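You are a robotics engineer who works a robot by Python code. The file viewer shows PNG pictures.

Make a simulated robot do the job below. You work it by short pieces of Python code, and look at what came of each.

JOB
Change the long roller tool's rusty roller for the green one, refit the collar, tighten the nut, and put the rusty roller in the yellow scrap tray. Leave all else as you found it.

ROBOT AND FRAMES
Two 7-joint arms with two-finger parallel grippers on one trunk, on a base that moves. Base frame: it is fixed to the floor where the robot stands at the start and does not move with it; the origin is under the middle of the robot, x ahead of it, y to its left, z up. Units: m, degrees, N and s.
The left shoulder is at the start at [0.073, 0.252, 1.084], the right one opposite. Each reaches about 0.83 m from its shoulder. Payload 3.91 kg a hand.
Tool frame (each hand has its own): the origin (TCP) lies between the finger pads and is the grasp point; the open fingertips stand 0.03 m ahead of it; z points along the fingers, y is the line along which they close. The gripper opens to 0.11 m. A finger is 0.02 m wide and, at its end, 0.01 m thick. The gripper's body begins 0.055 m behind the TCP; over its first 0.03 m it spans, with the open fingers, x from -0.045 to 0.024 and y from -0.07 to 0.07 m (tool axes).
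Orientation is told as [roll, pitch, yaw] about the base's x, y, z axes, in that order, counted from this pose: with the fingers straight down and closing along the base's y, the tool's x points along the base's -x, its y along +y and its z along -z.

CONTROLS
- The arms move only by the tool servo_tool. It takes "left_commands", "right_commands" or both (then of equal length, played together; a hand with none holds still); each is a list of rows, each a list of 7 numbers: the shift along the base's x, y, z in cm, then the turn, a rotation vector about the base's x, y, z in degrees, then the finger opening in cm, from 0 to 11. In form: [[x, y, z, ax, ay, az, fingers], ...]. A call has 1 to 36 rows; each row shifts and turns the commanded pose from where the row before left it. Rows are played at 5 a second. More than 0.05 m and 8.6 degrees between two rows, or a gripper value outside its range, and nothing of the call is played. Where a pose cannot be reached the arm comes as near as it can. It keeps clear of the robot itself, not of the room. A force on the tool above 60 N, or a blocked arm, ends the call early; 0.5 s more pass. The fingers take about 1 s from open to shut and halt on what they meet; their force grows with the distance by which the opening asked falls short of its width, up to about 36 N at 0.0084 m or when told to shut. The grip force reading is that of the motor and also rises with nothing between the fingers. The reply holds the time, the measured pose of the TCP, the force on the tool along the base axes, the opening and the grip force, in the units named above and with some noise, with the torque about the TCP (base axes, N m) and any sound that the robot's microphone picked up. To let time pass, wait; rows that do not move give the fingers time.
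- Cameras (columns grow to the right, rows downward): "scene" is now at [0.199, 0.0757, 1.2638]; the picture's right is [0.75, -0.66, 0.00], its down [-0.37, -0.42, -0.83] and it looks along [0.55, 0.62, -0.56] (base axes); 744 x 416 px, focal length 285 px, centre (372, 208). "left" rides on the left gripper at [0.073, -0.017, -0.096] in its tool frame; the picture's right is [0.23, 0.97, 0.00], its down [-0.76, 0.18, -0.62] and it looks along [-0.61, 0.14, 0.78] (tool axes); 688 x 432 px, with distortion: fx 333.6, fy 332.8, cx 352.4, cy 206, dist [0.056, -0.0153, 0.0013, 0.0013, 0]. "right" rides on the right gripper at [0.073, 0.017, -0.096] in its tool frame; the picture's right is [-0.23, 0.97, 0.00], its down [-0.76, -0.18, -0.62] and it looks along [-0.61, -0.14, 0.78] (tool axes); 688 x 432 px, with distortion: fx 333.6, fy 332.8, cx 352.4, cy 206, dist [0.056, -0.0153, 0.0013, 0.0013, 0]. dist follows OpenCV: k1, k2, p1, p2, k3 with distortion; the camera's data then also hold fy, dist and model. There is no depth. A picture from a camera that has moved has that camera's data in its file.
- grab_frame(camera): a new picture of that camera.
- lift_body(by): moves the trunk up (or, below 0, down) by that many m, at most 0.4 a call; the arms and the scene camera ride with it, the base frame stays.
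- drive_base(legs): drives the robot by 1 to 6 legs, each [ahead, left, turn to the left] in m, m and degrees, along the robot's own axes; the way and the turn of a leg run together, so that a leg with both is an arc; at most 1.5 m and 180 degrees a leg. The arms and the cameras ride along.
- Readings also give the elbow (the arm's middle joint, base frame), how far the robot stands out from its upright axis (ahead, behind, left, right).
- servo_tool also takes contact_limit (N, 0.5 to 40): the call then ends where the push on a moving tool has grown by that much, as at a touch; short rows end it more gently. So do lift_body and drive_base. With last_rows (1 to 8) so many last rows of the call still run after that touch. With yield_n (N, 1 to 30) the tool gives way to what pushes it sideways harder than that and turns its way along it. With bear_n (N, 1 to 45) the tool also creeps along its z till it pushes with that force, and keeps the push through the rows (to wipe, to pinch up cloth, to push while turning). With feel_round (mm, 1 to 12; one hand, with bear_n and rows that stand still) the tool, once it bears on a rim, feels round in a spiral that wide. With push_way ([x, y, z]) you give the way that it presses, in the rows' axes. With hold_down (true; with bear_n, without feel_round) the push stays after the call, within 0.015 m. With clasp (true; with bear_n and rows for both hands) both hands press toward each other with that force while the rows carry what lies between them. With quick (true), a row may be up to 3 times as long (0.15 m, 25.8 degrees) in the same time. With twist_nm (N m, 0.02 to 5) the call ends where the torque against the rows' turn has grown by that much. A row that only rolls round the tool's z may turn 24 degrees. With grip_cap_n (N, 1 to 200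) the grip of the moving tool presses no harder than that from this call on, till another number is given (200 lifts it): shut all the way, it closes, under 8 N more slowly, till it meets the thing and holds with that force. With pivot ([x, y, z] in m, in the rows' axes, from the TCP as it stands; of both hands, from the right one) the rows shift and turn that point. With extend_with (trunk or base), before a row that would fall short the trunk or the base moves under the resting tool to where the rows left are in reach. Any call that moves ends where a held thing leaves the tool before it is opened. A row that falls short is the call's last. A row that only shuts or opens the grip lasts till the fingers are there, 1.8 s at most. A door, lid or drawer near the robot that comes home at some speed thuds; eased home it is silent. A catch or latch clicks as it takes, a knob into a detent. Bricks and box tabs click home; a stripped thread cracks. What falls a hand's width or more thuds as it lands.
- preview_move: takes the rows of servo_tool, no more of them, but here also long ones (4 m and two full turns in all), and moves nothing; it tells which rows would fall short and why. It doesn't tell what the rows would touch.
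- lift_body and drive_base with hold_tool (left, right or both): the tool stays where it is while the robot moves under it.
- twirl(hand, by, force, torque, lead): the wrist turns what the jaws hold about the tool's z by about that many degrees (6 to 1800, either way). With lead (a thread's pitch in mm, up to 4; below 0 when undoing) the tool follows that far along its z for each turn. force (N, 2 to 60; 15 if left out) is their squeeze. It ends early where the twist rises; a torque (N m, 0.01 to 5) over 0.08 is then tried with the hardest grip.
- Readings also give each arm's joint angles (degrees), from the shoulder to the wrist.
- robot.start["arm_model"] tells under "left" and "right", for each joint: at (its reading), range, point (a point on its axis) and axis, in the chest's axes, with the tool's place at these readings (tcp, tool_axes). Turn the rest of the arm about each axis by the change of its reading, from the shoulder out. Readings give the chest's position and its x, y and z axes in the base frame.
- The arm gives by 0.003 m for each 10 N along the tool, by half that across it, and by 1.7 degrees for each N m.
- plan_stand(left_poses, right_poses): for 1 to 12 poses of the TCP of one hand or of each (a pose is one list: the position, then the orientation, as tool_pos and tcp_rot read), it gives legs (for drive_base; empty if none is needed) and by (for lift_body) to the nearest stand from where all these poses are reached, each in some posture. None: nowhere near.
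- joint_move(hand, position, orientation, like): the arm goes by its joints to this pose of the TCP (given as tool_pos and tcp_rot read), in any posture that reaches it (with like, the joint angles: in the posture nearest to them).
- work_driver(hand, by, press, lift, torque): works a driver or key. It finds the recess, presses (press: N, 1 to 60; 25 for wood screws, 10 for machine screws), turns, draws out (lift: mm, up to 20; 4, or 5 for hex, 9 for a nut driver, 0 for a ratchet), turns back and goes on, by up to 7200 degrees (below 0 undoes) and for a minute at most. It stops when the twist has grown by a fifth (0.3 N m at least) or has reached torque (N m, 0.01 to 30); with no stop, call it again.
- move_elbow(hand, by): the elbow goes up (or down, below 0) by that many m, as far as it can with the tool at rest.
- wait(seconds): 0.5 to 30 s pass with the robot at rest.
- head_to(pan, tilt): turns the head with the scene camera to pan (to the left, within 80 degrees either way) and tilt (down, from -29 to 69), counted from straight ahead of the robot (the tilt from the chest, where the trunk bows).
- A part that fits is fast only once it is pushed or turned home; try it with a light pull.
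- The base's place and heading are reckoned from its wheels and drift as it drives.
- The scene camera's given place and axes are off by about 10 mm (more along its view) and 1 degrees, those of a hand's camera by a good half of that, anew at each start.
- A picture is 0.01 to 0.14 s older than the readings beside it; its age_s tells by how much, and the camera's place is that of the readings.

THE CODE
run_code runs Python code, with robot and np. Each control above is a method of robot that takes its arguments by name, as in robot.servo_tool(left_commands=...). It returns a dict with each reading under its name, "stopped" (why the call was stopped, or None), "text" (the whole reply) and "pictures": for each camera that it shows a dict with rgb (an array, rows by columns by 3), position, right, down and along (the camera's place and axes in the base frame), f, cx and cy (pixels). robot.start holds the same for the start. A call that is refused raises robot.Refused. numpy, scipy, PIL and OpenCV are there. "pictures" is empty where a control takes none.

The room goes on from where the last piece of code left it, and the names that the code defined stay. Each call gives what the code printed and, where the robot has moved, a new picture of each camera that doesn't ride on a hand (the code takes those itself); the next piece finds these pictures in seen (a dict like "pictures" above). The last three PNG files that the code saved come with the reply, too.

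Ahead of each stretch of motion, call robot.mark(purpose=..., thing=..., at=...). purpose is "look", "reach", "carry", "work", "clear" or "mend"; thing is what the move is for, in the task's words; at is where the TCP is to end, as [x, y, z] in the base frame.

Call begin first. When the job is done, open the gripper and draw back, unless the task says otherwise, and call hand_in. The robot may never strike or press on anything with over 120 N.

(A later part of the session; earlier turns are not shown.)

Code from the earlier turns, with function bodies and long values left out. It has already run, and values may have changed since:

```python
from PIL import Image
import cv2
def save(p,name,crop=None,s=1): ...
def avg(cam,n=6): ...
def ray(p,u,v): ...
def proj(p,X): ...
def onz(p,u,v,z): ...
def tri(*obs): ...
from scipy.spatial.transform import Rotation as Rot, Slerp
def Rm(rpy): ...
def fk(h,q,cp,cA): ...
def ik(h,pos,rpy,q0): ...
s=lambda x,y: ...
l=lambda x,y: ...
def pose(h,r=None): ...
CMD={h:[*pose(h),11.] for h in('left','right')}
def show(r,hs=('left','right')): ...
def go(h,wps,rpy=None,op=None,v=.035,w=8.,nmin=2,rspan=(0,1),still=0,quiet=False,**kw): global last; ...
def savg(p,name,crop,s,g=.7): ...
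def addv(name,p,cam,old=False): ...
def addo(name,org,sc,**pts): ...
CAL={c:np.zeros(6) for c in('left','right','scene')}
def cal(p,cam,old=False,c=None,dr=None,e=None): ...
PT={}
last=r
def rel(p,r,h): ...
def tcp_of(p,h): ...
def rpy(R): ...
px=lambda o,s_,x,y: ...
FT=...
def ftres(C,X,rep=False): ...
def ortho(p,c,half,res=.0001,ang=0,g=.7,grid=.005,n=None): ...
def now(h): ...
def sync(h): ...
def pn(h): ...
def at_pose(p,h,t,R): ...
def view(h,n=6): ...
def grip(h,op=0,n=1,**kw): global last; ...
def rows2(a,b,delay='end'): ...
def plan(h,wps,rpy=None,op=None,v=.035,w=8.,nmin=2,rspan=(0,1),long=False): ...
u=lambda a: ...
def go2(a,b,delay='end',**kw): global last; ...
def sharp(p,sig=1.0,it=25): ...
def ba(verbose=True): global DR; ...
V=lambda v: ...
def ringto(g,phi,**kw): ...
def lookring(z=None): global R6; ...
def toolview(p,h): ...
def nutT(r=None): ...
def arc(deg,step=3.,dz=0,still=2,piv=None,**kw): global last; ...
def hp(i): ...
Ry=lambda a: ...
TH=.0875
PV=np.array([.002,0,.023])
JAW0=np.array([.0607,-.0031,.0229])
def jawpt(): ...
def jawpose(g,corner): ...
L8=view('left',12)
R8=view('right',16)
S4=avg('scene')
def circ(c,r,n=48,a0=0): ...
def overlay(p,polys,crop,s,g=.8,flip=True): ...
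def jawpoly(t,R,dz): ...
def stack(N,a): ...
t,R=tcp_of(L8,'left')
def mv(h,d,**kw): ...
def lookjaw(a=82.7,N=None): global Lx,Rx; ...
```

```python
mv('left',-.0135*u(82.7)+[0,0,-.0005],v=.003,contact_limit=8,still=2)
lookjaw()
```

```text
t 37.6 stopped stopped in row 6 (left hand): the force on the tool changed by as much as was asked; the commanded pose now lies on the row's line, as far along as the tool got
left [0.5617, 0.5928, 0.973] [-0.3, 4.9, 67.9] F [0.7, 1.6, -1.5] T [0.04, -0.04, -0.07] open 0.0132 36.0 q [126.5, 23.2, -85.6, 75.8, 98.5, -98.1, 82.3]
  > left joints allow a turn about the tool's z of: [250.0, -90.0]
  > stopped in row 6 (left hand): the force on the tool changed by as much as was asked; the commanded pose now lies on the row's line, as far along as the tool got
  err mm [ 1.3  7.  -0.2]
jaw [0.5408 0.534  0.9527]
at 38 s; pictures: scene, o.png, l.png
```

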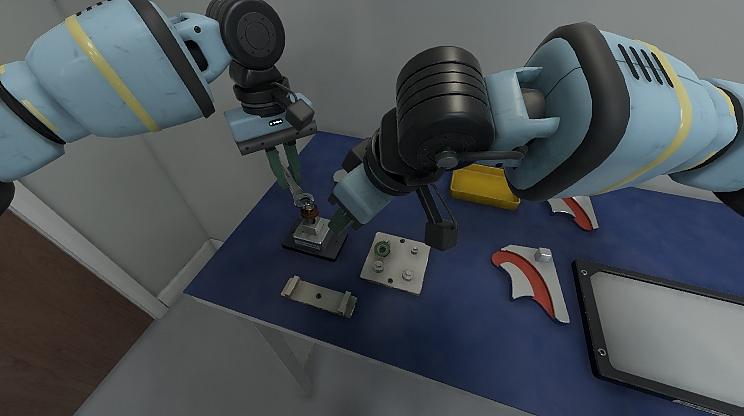

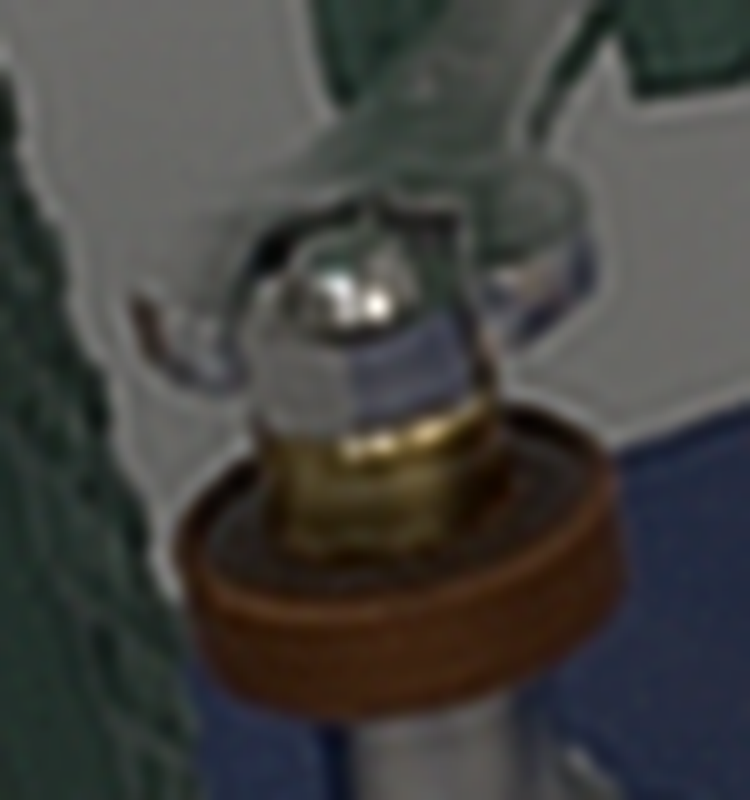

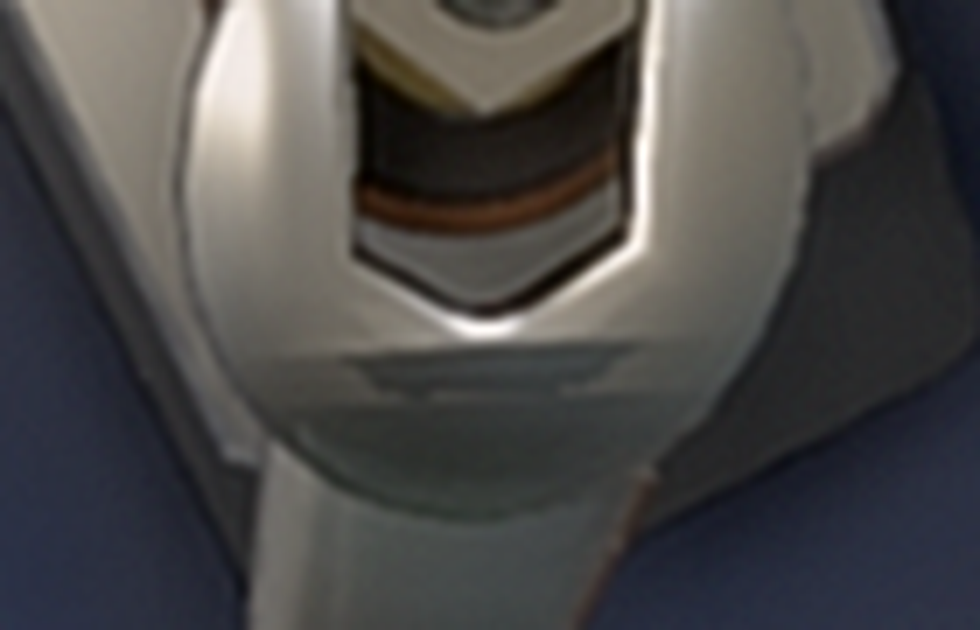

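```python
def wview(p):
    q=toolview(p,'left');M=Ry(TH);F=np.diag([1.,-1,-1])
    q['position']=F@(M@(q['position']-PV)+PV-JAW0)
    for k in('right','down','along'):q[k]=F@M@q[k]
    return q
def jawimg(p): return ortho(sharp(wview(p),.9,15),[0,0,.0028],.012,.00003,ang=15-90,grid=.002)
Image.fromarray(jawimg(Lx)).save('o.png')
S4=avg('scene');savg(S4,'s.png',(285,180,330,225),16,.7)
```

```text
at 38 s; pictures: o.png, s.png
```

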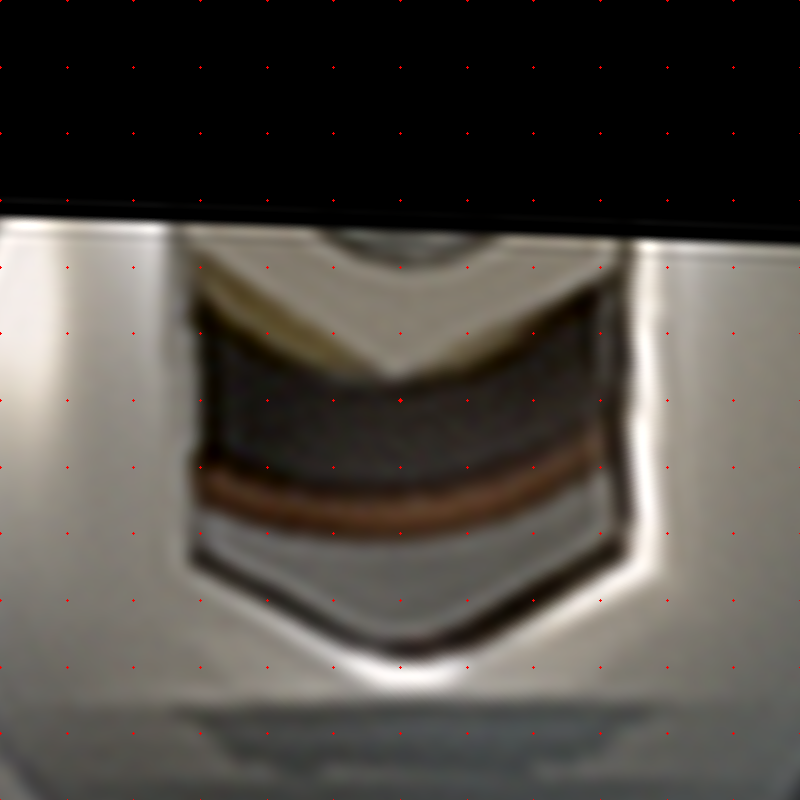

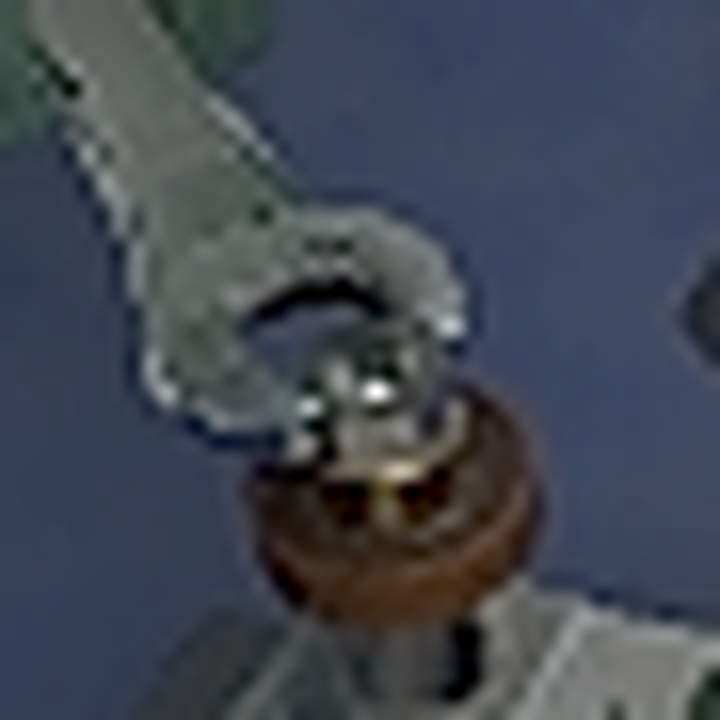

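```python
def jawgo(g,corner,**kw):
    t,R=jawpose(g,corner);return go('left',t,R,**kw)
def jawrows(keys,still=2,**kw):
    global last
    t,R,o=CMD['left'];rows=[]
    for d,a in keys:
        c=t+R@jawpt();Z=Rot.from_euler('z',a,degrees=True).as_matrix();R=Z@R;t2=c+d-R@jawpt();rows.append([*map(float,(t2-t)*100),0,0,float(a),o]);t=t2
    r=robot.servo_tool(left_commands=rows+[[0,0,0,0,0,0,o]]*still,**kw);last=r;show(r,['left']);print('  torque about nut',nutT())
    CMD['left']=[t,R,o] if not r['stopped'] else [*pose('left'),o];return r
jawrows([(-.0005*u(80)+.00025*u(-10),-1.6),(-.0012*u(80)+.00025*u(-10),-1.4)]+[(-.0018*u(80),0)]*3+[(-.001*u(80),0)],contact_limit=12)
lookjaw();Image.fromarray(jawimg(Lx)).save('l.png')
```

```text
t 39.4 stopped None
left [0.5636, 0.5836, 0.9735] [-0.3, 4.8, 64.7] F [0.5, 2.4, -0.3] T [0.05, -0.01, -0.06] open 0.0132 35.9 q [126.4, 22.3, -85.3, 76.2, 98.3, -98.4, 80.5]
  > left_mean force: [0.59, 2.52, 0.69]
  > right_mean force: [0.27, -0.08, 0.34]
  > left joints allow a turn about the tool's z of: [250.0, -90.0]
  torque about nut -0.03
jaw [0.5396 0.5253 0.953 ]
at 39 s; pictures: scene, o.png, l.png
```

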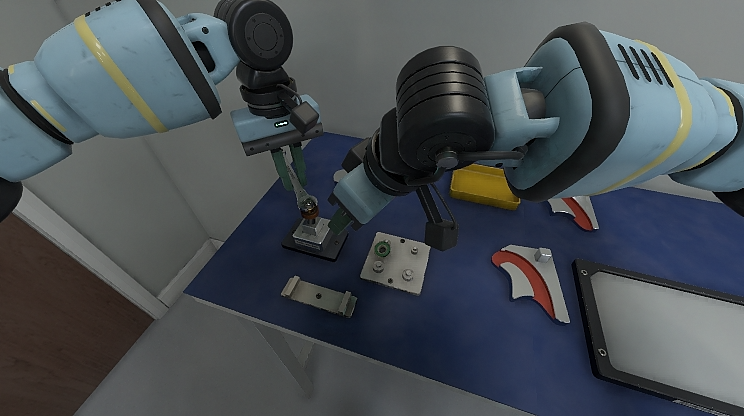

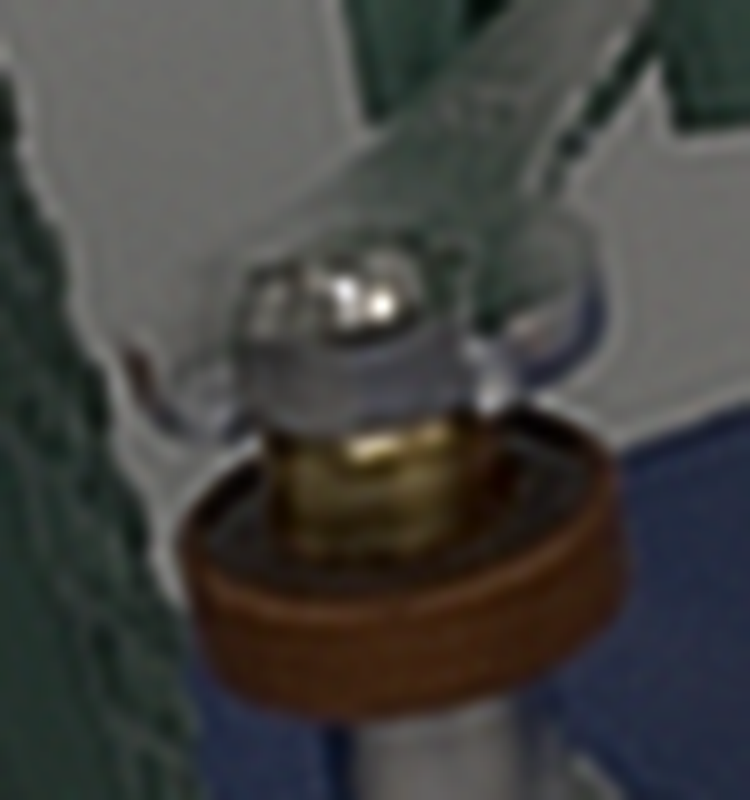

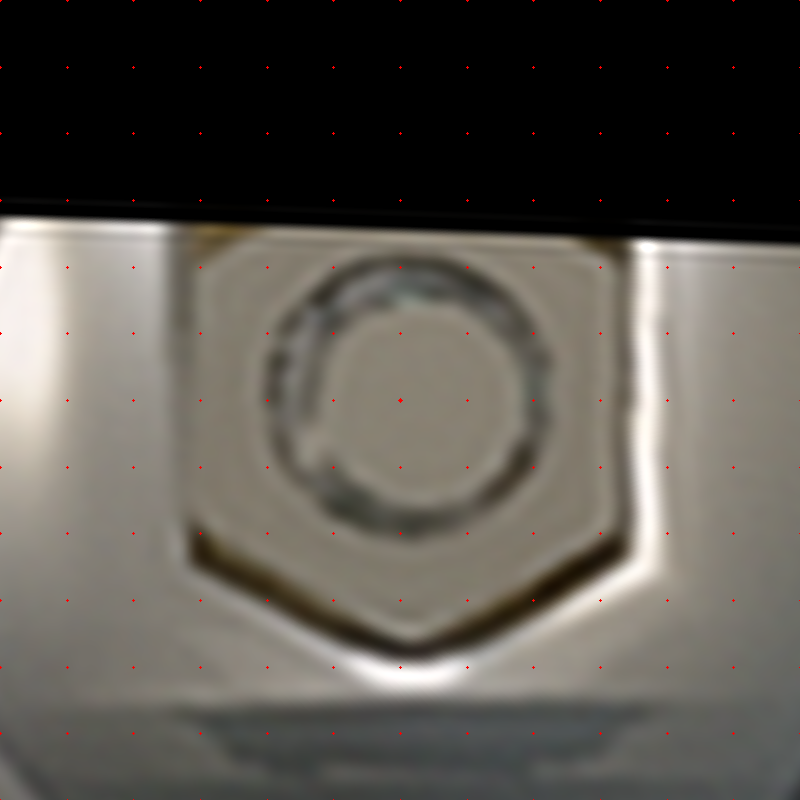

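```python
robot.mark(purpose='work',thing='nut',at=[.518,.586,.973])
for i in range(4):
    r=jawrows([(np.zeros(3),2.5)]*2,still=0,contact_limit=35)
    if r['stopped'] or abs(nutT())>2.4: break
lookjaw();Image.fromarray(jawimg(Lx)).save('l.png')
```

```text
t 40.2 stopped None
left [0.5587, 0.585, 0.9738] [-0.2, 4.8, 69.5] F [2.4, 2.7, -1.2] T [0.02, -0.03, -0.06] open 0.0132 36.0 q [126.3, 23.6, -85.1, 77.8, 98.4, -98.1, 85.9]
  > left joints allow a turn about the tool's z of: [250.0, -90.0]
  torque about nut -0.14
t 41.1 stopped None
left [0.5527, 0.5857, 0.9737] [-0.3, 4.9, 74.6] F [2.5, 2.4, 0.6] T [0.01, -0.07, -0.05] open 0.0132 35.9 q [126.1, 24.9, -84.9, 79.6, 98.4, -97.7, 91.2]
  > left joints allow a turn about the tool's z of: [260.0, -80.0]
  torque about nut -0.16
t 41.9 stopped None
left [0.5477, 0.5879, 0.9726] [-0.4, 5.2, 79.7] F [1.6, 3.8, 1.9] T [-0.01, -0.13, -0.03] open 0.0132 35.8 q [125.9, 26.2, -84.6, 81.2, 98.6, -97.3, 96.6]
  > left joints allow a turn about the tool's z of: [270.0, -70.0]
  torque about nut -0.09
t 42.7 stopped None
left [0.5421, 0.5866, 0.9734] [-0.3, 4.8, 84.4] F [-0.5, 2.0, -0.1] T [-0.01, -0.05, -0.04] open 0.0132 36.0 q [126.0, 27.3, -84.6, 83.0, 98.3, -97.1, 102.0]
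  > left joints allow a turn about the tool's z of: [270.0, -70.0]
  torque about nut -0.0
jaw [0.539  0.5244 0.9531]
at 43 s; pictures: scene, o.png, l.png
```

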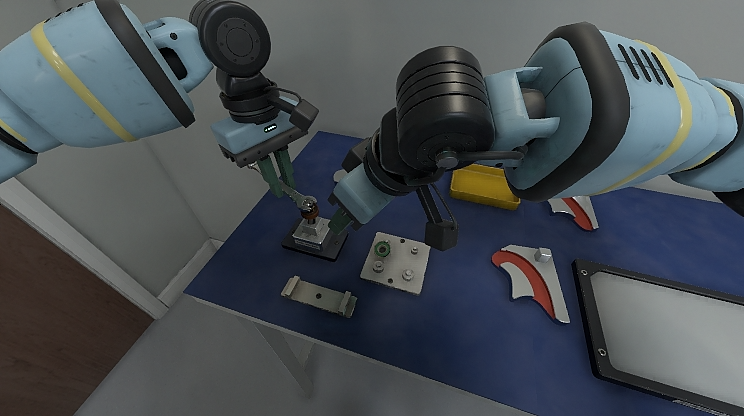

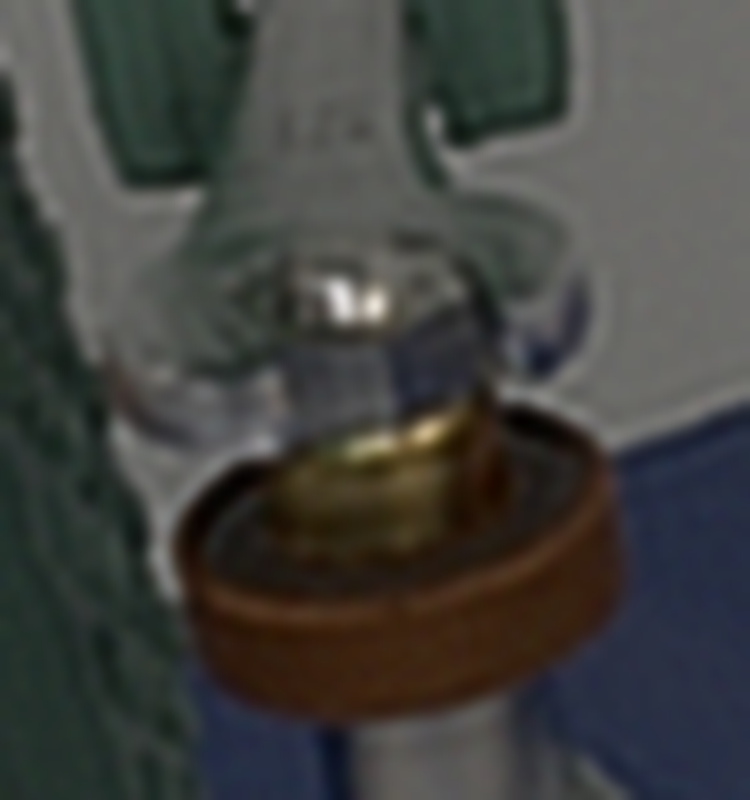

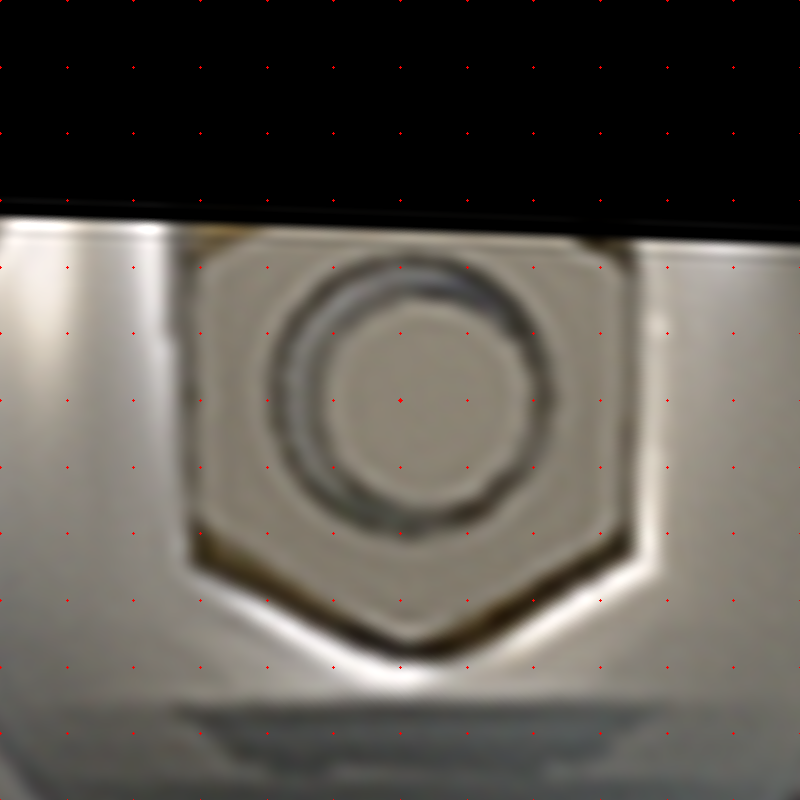

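```python
jawrows([(np.zeros(3),3.4)]*3+[(d*u(109.7),0) for d in(.002,.005,.008,.01)],still=0,contact_limit=20)
if not last['stopped']:
    robot.mark(purpose='reach',thing='nut',at=[.5387,.5272,.98])
    a=dict(wps=[.46,.75,.99],v=.035);b=dict(wps=[[.548,.47,1.01],[.5387,.5272,1.012],[.5387,.5272,1.0]],rpy=[0,0,49.5],op=3.0,w=6)
    go2(a,b,'start')
    R9=view('right',14);savg(R9,'r.png',None,2,.7)
```

```text
t 44.9 stopped None
left [0.5203, 0.61, 0.9748] [-0.2, 5.1, 94.9] F [-0.3, 0.4, -0.8] T [-0.01, 0.01, 0.0] open 0.0132 35.6 q [126.6, 32.2, -85.4, 85.7, 99.1, -96.1, 110.3]
  > left joints allow a turn about the tool's z of: [280.0, -60.0]
  torque about nut 0.02
t 47.6 stopped None
left [0.46, 0.7499, 0.9894] [-0.2, 5.1, 94.8] F [-0.2, 0.2, -2.0] T [-0.05, 0.0, 0.01] open 0.0132 35.8 q [127.4, 42.0, -84.4, 72.7, 96.9, -101.1, 87.8]
right [0.5387, 0.5281, 0.9994] [0.1, 0.5, 49.4] F [-0.7, 0.0, 0.4] T [0.0, -0.03, 0.0] open 0.0301 0.0 q [131.5, -5.5, -86.5, 63.9, -81.0, 97.1, -119.8]
  > left joints allow a turn about the tool's z of: [260.0, -80.0]
  > right joints allow a turn about the tool's z of: [300.0, -50.0]
  err left [ 0.  -0.1 -0.6]
  err right [ 0.   0.9 -0.6]
at 48 s; pictures: scene, r.png
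```

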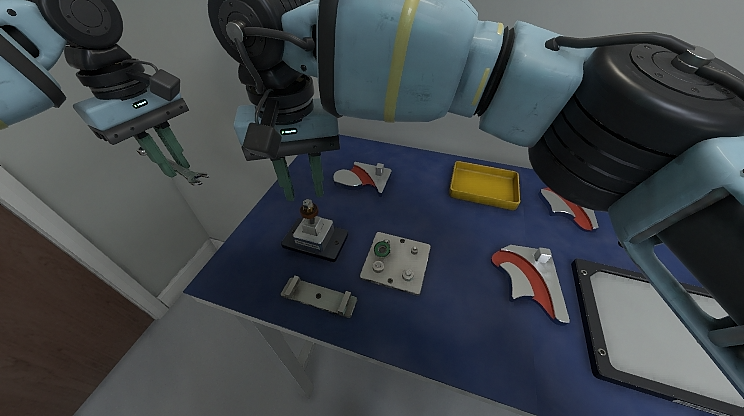

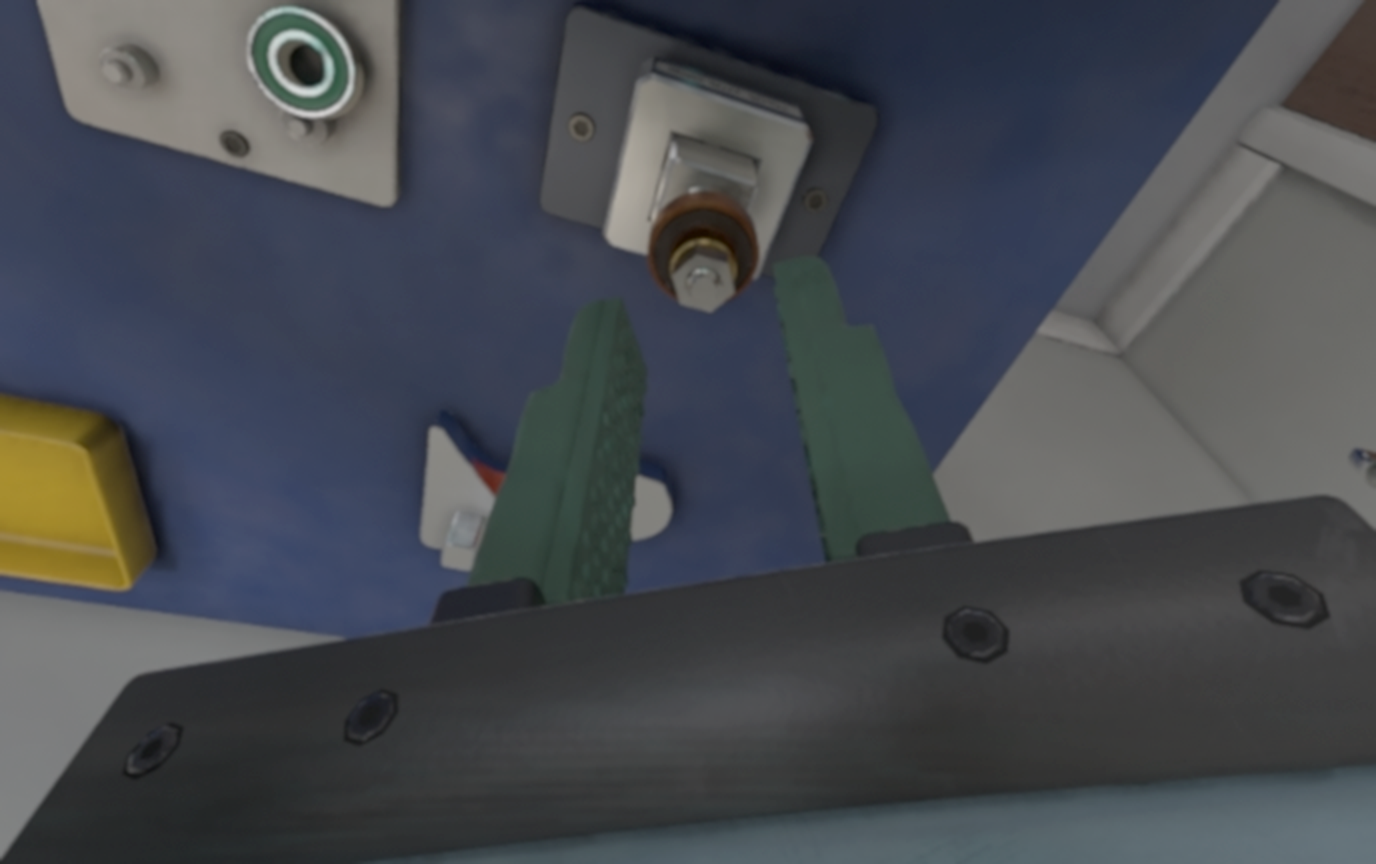

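```python
savg(sharp(R9,1.1,20),'r.png',(270,40,430,170),7,.7);savg(sharp(R9,1.1,20),'r2.png',(30,0,210,110),7,.8)
```

```text
at 48 s; pictures: r.png, r2.png
```

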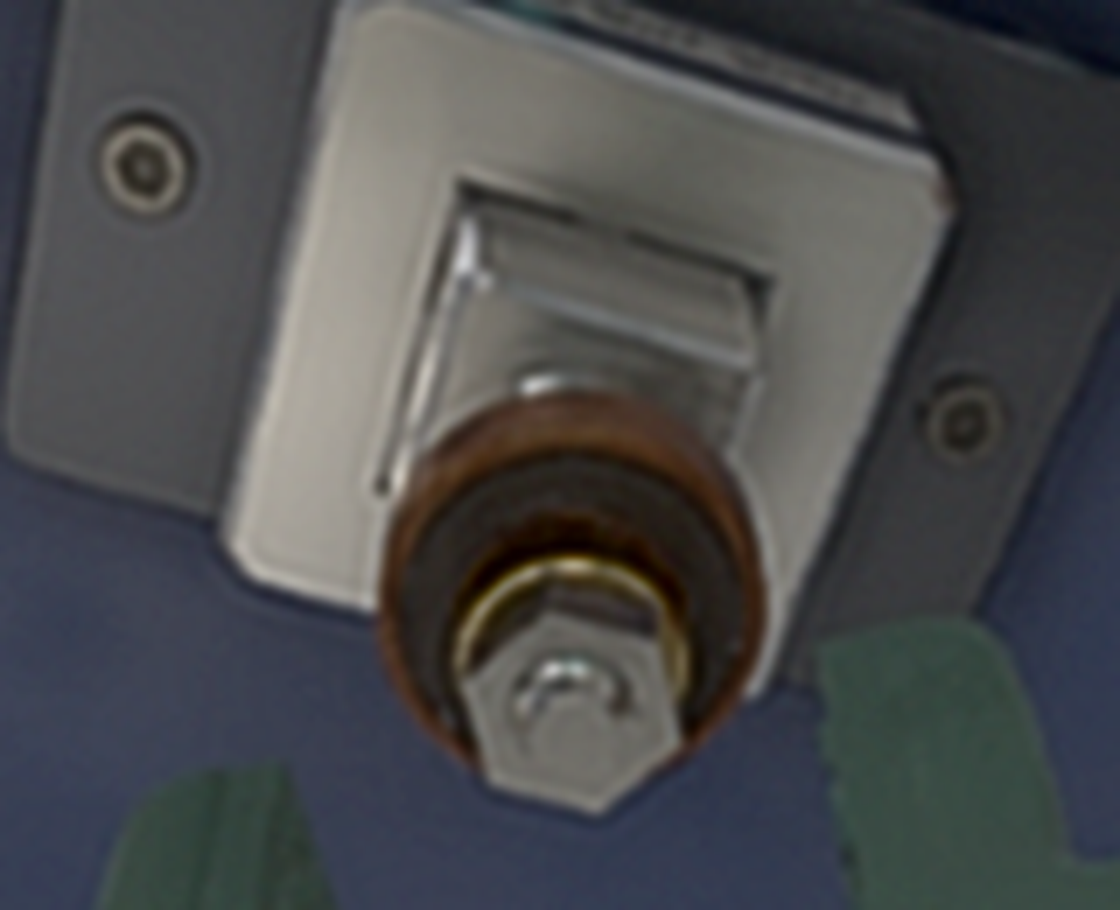

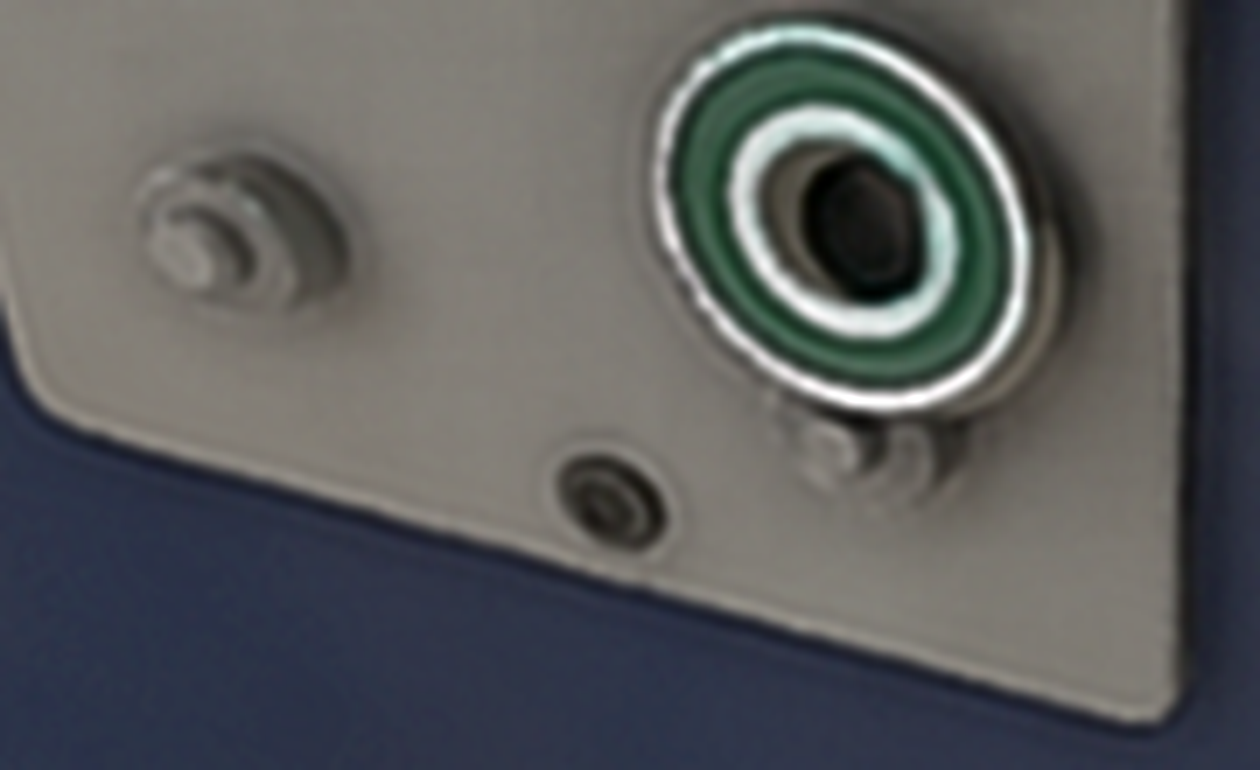

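```python
addv('R9',R9,'right');addo('R9',(270,40),7,bscrew=(144,169),bscrew2=(963,426));addo('R9',(30,0),7,hole2=(611,502),pegC=(186,252),pegD=(833,450),green=(843,219))
FT+=[('right',.0301,1,-1,px((270,40),7,287,761)),('right',.0301,1,1,px((270,40),7,817,644))]
ba();ftres(CAL,PT,True)
cs_=[(547,615),(657,638),(684,742),(598,815),(490,793),(463,692)]
P=np.array([onz(V('R9'),*px((270,40),7,*c),.955) for c in cs_]);N=P.mean(0);print(N,np.linalg.norm(P-N,axis=1),np.degrees(np.arctan2(*(P-N)[:,1::-1].T))%60)
t,R=tcp_of(R9,'right');print(t,rpy(R),R.T@(N-t))
q=toolview(R9,'right')
for z in(.043,.044,.045,.046):
    P=np.array([onz(q,*px((270,40),7,*c),z) for c in cs_]);print(P.mean(0),np.linalg.norm(P-P.mean(0),axis=1).mean())
Image.fromarray(overlay(sharp(V('R9'),1.1,20),stack(N,49.5),(315,85,390,165),10)).save('o.png')
```

```text
L0 rms 0.29 [ 0.   0.2 -0.4 -1.6  0.3 -0.1] {}
S0 rms 0.17 [ 0.1 -0.1 -0.   0.5  0.6  0.2] {}
S1 rms 0.27 [-0.1  0.  -0.1 -0.3 -0.6 -0.1] {}
R1 rms 0.38 [ 0.1 -0.1  0.2 -0.3  0.6 -1.9] {}
R2 rms 0.21 [ 0.4  0.1 -0.2 -0.1  0.1  1.6] {}
L1 rms 0.21 [-0.3 -0.3 -0.2  0.6 -0.1 -1. ] {}
L2 rms 0.28 [-0.   0.2  0.1 -0.4  0.1  0.1] {}
L3 rms 0.18 [ 0.   0.2  0.3 -0.4 -0.  -0.3] {}
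R5 rms 0.19 [-0.2  0.1  0.6 -0.9 -0.2  0.2] {}
L5 rms 0.13 [ 0.2  0.1  0.  -0.3  0.4  0.5] {}
S2 rms 0.15 [-0.   0.   0.1 -0.1 -0.2 -0.3] {}
R8 rms 0.25 [-0.1 -0.2 -0.7  1.2 -0.3  1.1] {}
R9 rms 0.12 [-0.  -0.3 -0.   0.7  0.3  0. ] {}
left [ -0.7  -2.7  -8.9 -11.6  -2.4  -6.3] [0.5 1.  1.  3.5 3.  2. ]
right [-1.1 -0.3  1.6 -3.2  7.8  3.1] [0.4 0.9 1.  2.9 2.5 1.7]
scene [ -3.3  -1.9 -14.4   2.6  -6.5  -3.9] [2.8 2.9 1.8 5.8 5.6 3.6]
drift [-0.0012 -0.0017 -0.0092]
bscrew [0.5517 0.4892 0.8715] [0.3 0.5 1.3]
bscrew2 [0.526  0.5654 0.8705] [0.5 0.5 1.6]
cs [0.4657 0.4491 0.8639] [0.7 0.9 1.7]
green [0.5818 0.4168 0.8787] [0.4 0.5 1.3]
hole1 [0.548  0.377  0.8679] [0.4 0.5 1.4]
hole2 [0.6234 0.4034 0.8677] [0.7 0.5 1.6]
n13 [0.4784 0.4075 0.8794] [0.4 0.4 1.3]
nut [0.5388 0.5275 0.9542] [0.4 0.6 1.3]
pc1 [0.4928 0.4183 0.8743] [0.4 0.5 1.4]
pc2 [0.462  0.4075 0.8742] [0.4 0.5 1.4]
pegA [0.5714 0.3595 0.8788] [0.4 0.5 1.4]
pegB [0.5554 0.4051 0.8779] [0.4 0.5 1.4]
pegC [0.6162 0.3755 0.8779] [0.5 0.5 1.4]
pegD [0.6009 0.421  0.878 ] [0.9 0.6 2.1]
ring [0.4405 0.5209 0.8803] [0.4 0.6 1.3]
sq1 [0.5316 0.511  0.9129] [0.4 0.6 1.3]
sq2 [0.5539 0.5202 0.912 ] [0.4 1.  1.5]
txtE [0.4688 0.4384 0.88  ] [0.5 0.7 1.6]
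txtG [0.4565 0.4736 0.8802] [0.5 0.8 1.6]
finger [0.0098 0.0285 0.0009] [-0.2 -0.5 -0.7  0.3 -0.2  0.2 -0.4 -0.7  0.9  0.6  0.2 -0.8  0.5  0.5 -0.6 -0.2  1.   0.7  0.2 -0.1 -0.1  0.   0.6  0.  -0.3 -0.  -0.3 -0.1 -0.4 -0.1  0.1
  0.3 -0.1 -0.6  0.8]
[0.5385 0.527  0.955 ] [0.0074 0.0078 0.0076 0.0075 0.0079 0.0074] [49.1646 52.4253 52.3446 49.2336 51.2464 51.7118]
[0.539  0.5282 0.9995] [ 0.0743  0.573  49.3104] [ 0.0008 -0.0004  0.0445]
[ 0.0011 -0.0003  0.043 ] 0.007573362655112979
[ 0.0006 -0.0005  0.044 ] 0.0076284404339626065
[ 0.0001 -0.0006  0.045 ] 0.007683518212812236
[-0.0004 -0.0007  0.046 ] 0.007738595991661864
at 48 s; pictures: o.png
```

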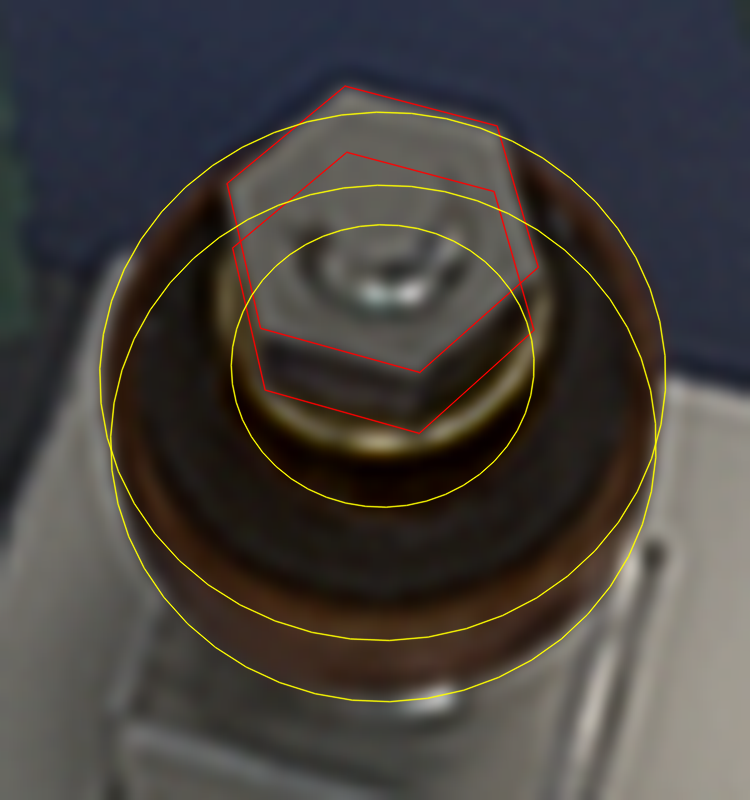

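```python
CMD['right'][0]=np.array([.5389,.5280,.9996]);CMD['right'][1]=Rm([.05,.5,49.35])
robot.mark(purpose='reach',thing='nut',at=[.5386,.5271,.9788])
go('right',[.5386,.5271,.9788],[0,0,51],op=2.2,v=.006,contact_limit=5)
def lookr(polys=[],crop=(300,110,410,230),s=8,name='o.png'):
    global Rx
    Rx=view('right',12);Image.fromarray(overlay(sharp(toolview(Rx,'right'),1.1,20),polys,crop,s,.7)).save(name)
def tstack(z): return [(circ([0,0,z],.0075,6),(255,0,0)),(circ([0,0,z+.0065],.0075,6),(255,0,0))]
lookr(tstack(.0238))
```

```text
t 49.2 stopped None
right [0.5379, 0.5288, 0.9797] [-0.2, 0.1, 50.8] F [0.5, 0.2, 1.1] T [-0.01, -0.01, 0.02] open 0.021 0.1 q [129.8, -5.0, -87.6, 65.9, -82.5, 95.3, -120.2]
  > right joints allow a turn about the tool's z of: [300.0, -50.0]
  err mm [-0.7  1.7  0.9]
at 49 s; pictures: scene, o.png
```

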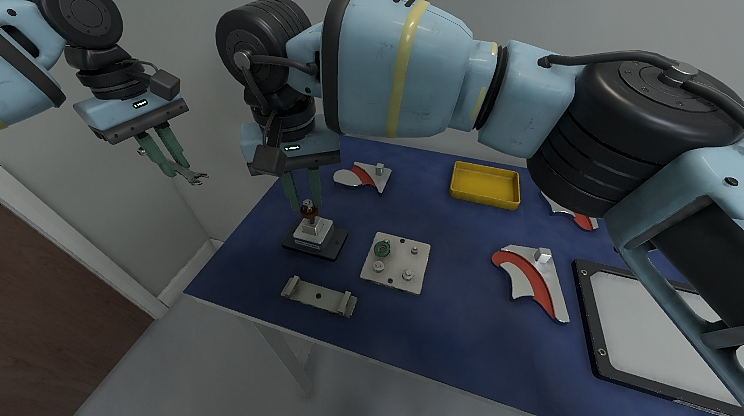

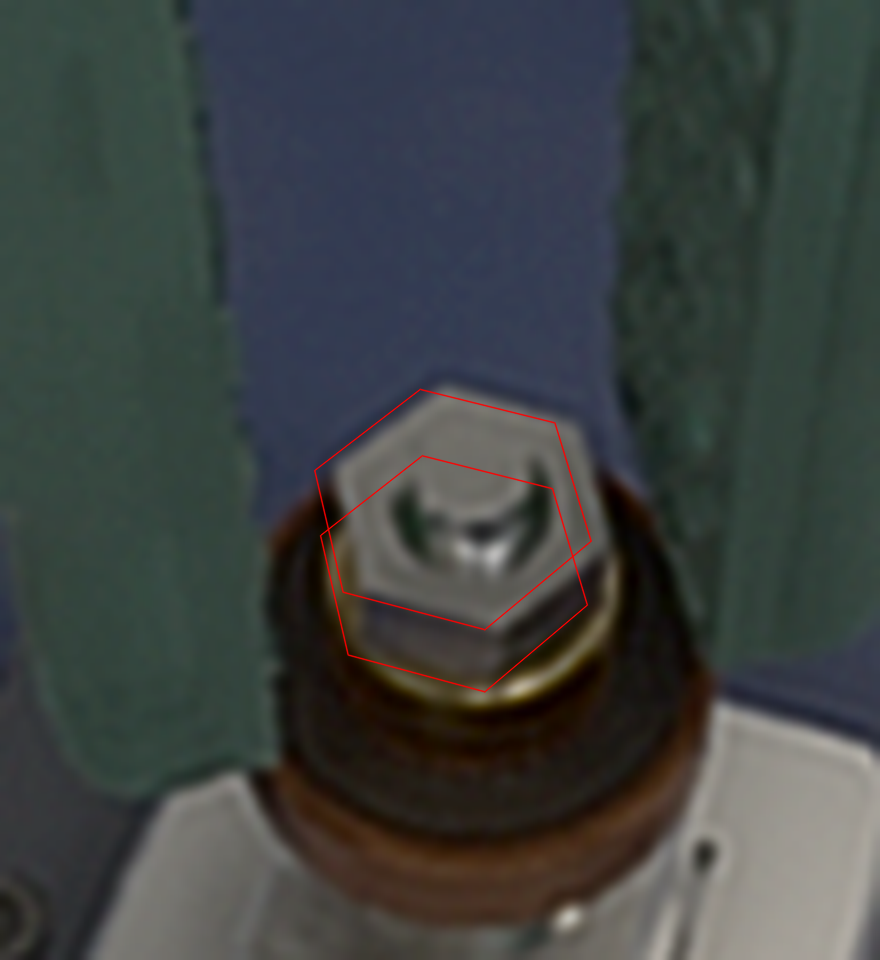

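```python
robot.mark(purpose='work',thing='nut',at=[.5386,.5271,.988])
mv('right',[.0006,-.0006,0],op=0,nmin=2,still=3,grip_cap_n=15)
lookr(tstack(.0238),name='o1.png')
r=robot.twirl(hand='right',by=-720,force=15,lead=-1.25);last=r;show(r,['right'])
lookr(tstack(.0238))
```

```text
t 50.8 stopped None
right [0.5396, 0.5274, 0.9794] [-0.2, 0.1, 50.8] F [-0.2, 0.2, 0.4] T [0.03, 0.0, 0.0] open 0.0124 12.4 q [129.8, -4.8, -87.6, 65.9, -82.5, 95.3, -120.3]
  > left_mean force: [0.23, 0.11, -0.51]
  > right_mean force: [0.0, 0.27, -0.04]
  > right joints allow a turn about the tool's z of: [300.0, -50.0]
  err mm [0.4 0.9 0.6]
t 89.1 stopped None
right [0.5381, 0.5273, 0.9833] [0.3, -0.5, 51.2] F [-0.2, 0.7, -0.6] T [-0.02, 0.0, -0.04] open 0.0216 0.0 q [126.6, -4.7, -82.1, 66.6, -87.8, 98.6, -120.1]
  > left_mean force: [-0.25, -0.03, -0.68]
  > right_mean force: [0.41, 0.05, -0.29]
  > fingers rolled: -720.0
  > strokes: 5
at 89 s; pictures: scene, o1.png, o.png
```

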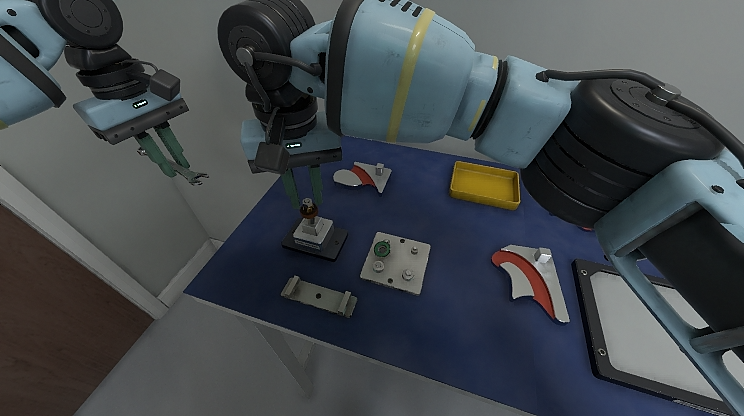

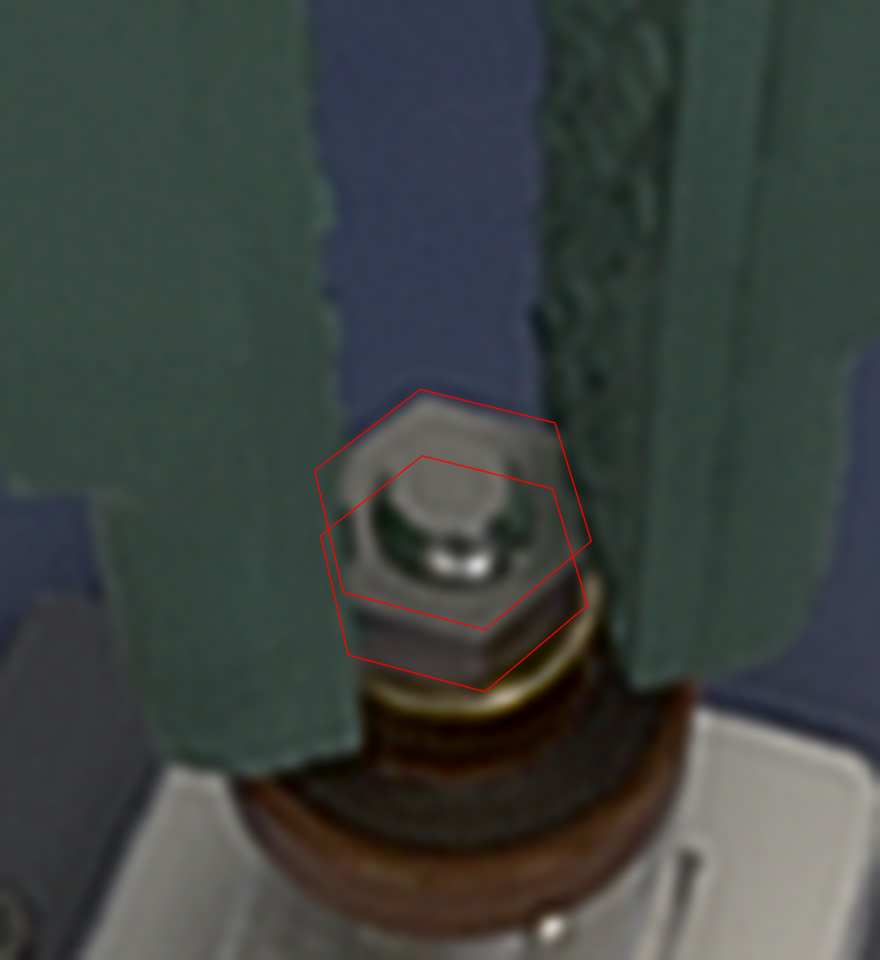

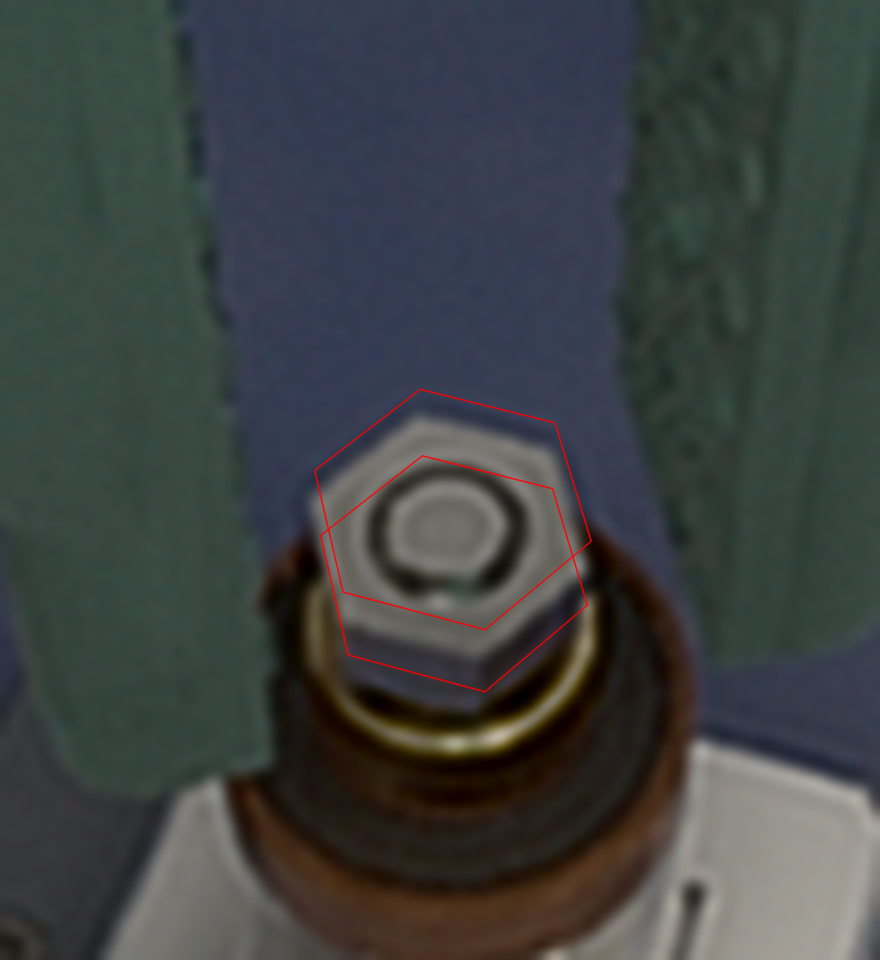

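```python
def resync(h,op=None):
    t,R=tcp_of(view(h,1),h);CMD[h]=[t,R,last[h+'_opening']*100 if op is None else op];print('sync',t,rpy(R))
resync('right')
go('right',CMD['right'][0]+[0,0,-.0032],[0,0,51],v=.003,contact_limit=5)
lookr(tstack(.0238),name='o1.png')
r=robot.twirl(hand='right',by=-1080,force=15,lead=-1.25);last=r;show(r,['right'])
lookr(tstack(.0238))
```

```text
sync [0.5387 0.5273 0.9838] [ 0.3434 -0.4863 51.1679]
t 90.0 stopped None
right [0.5411, 0.5279, 0.9794] [-0.1, 0.1, 51.2] F [0.1, 0.3, 0.7] T [-0.03, 0.01, 0.06] open 0.0216 0.0 q [126.4, -5.2, -82.4, 65.4, -87.7, 98.9, -120.8]
  > right joints allow a turn about the tool's z of: [290.0, -50.0]
  err mm [ 2.4  0.6 -1.2]
t 129.9 stopped it has come off its thread and is still held
right [0.5411, 0.5287, 0.9872] [0.6, 0.3, 80.7] F [-0.3, 1.5, -0.1] T [0.0, 0.04, -0.01] open 0.0126 12.9 q [126.2, -5.4, -80.7, 64.8, -88.1, 100.2, -150.6]
  > fingers rolled: -750.0
  > strokes: 5
  > stopped: it has come off its thread and is still held
at 130 s; pictures: scene, o1.png, o.png
```

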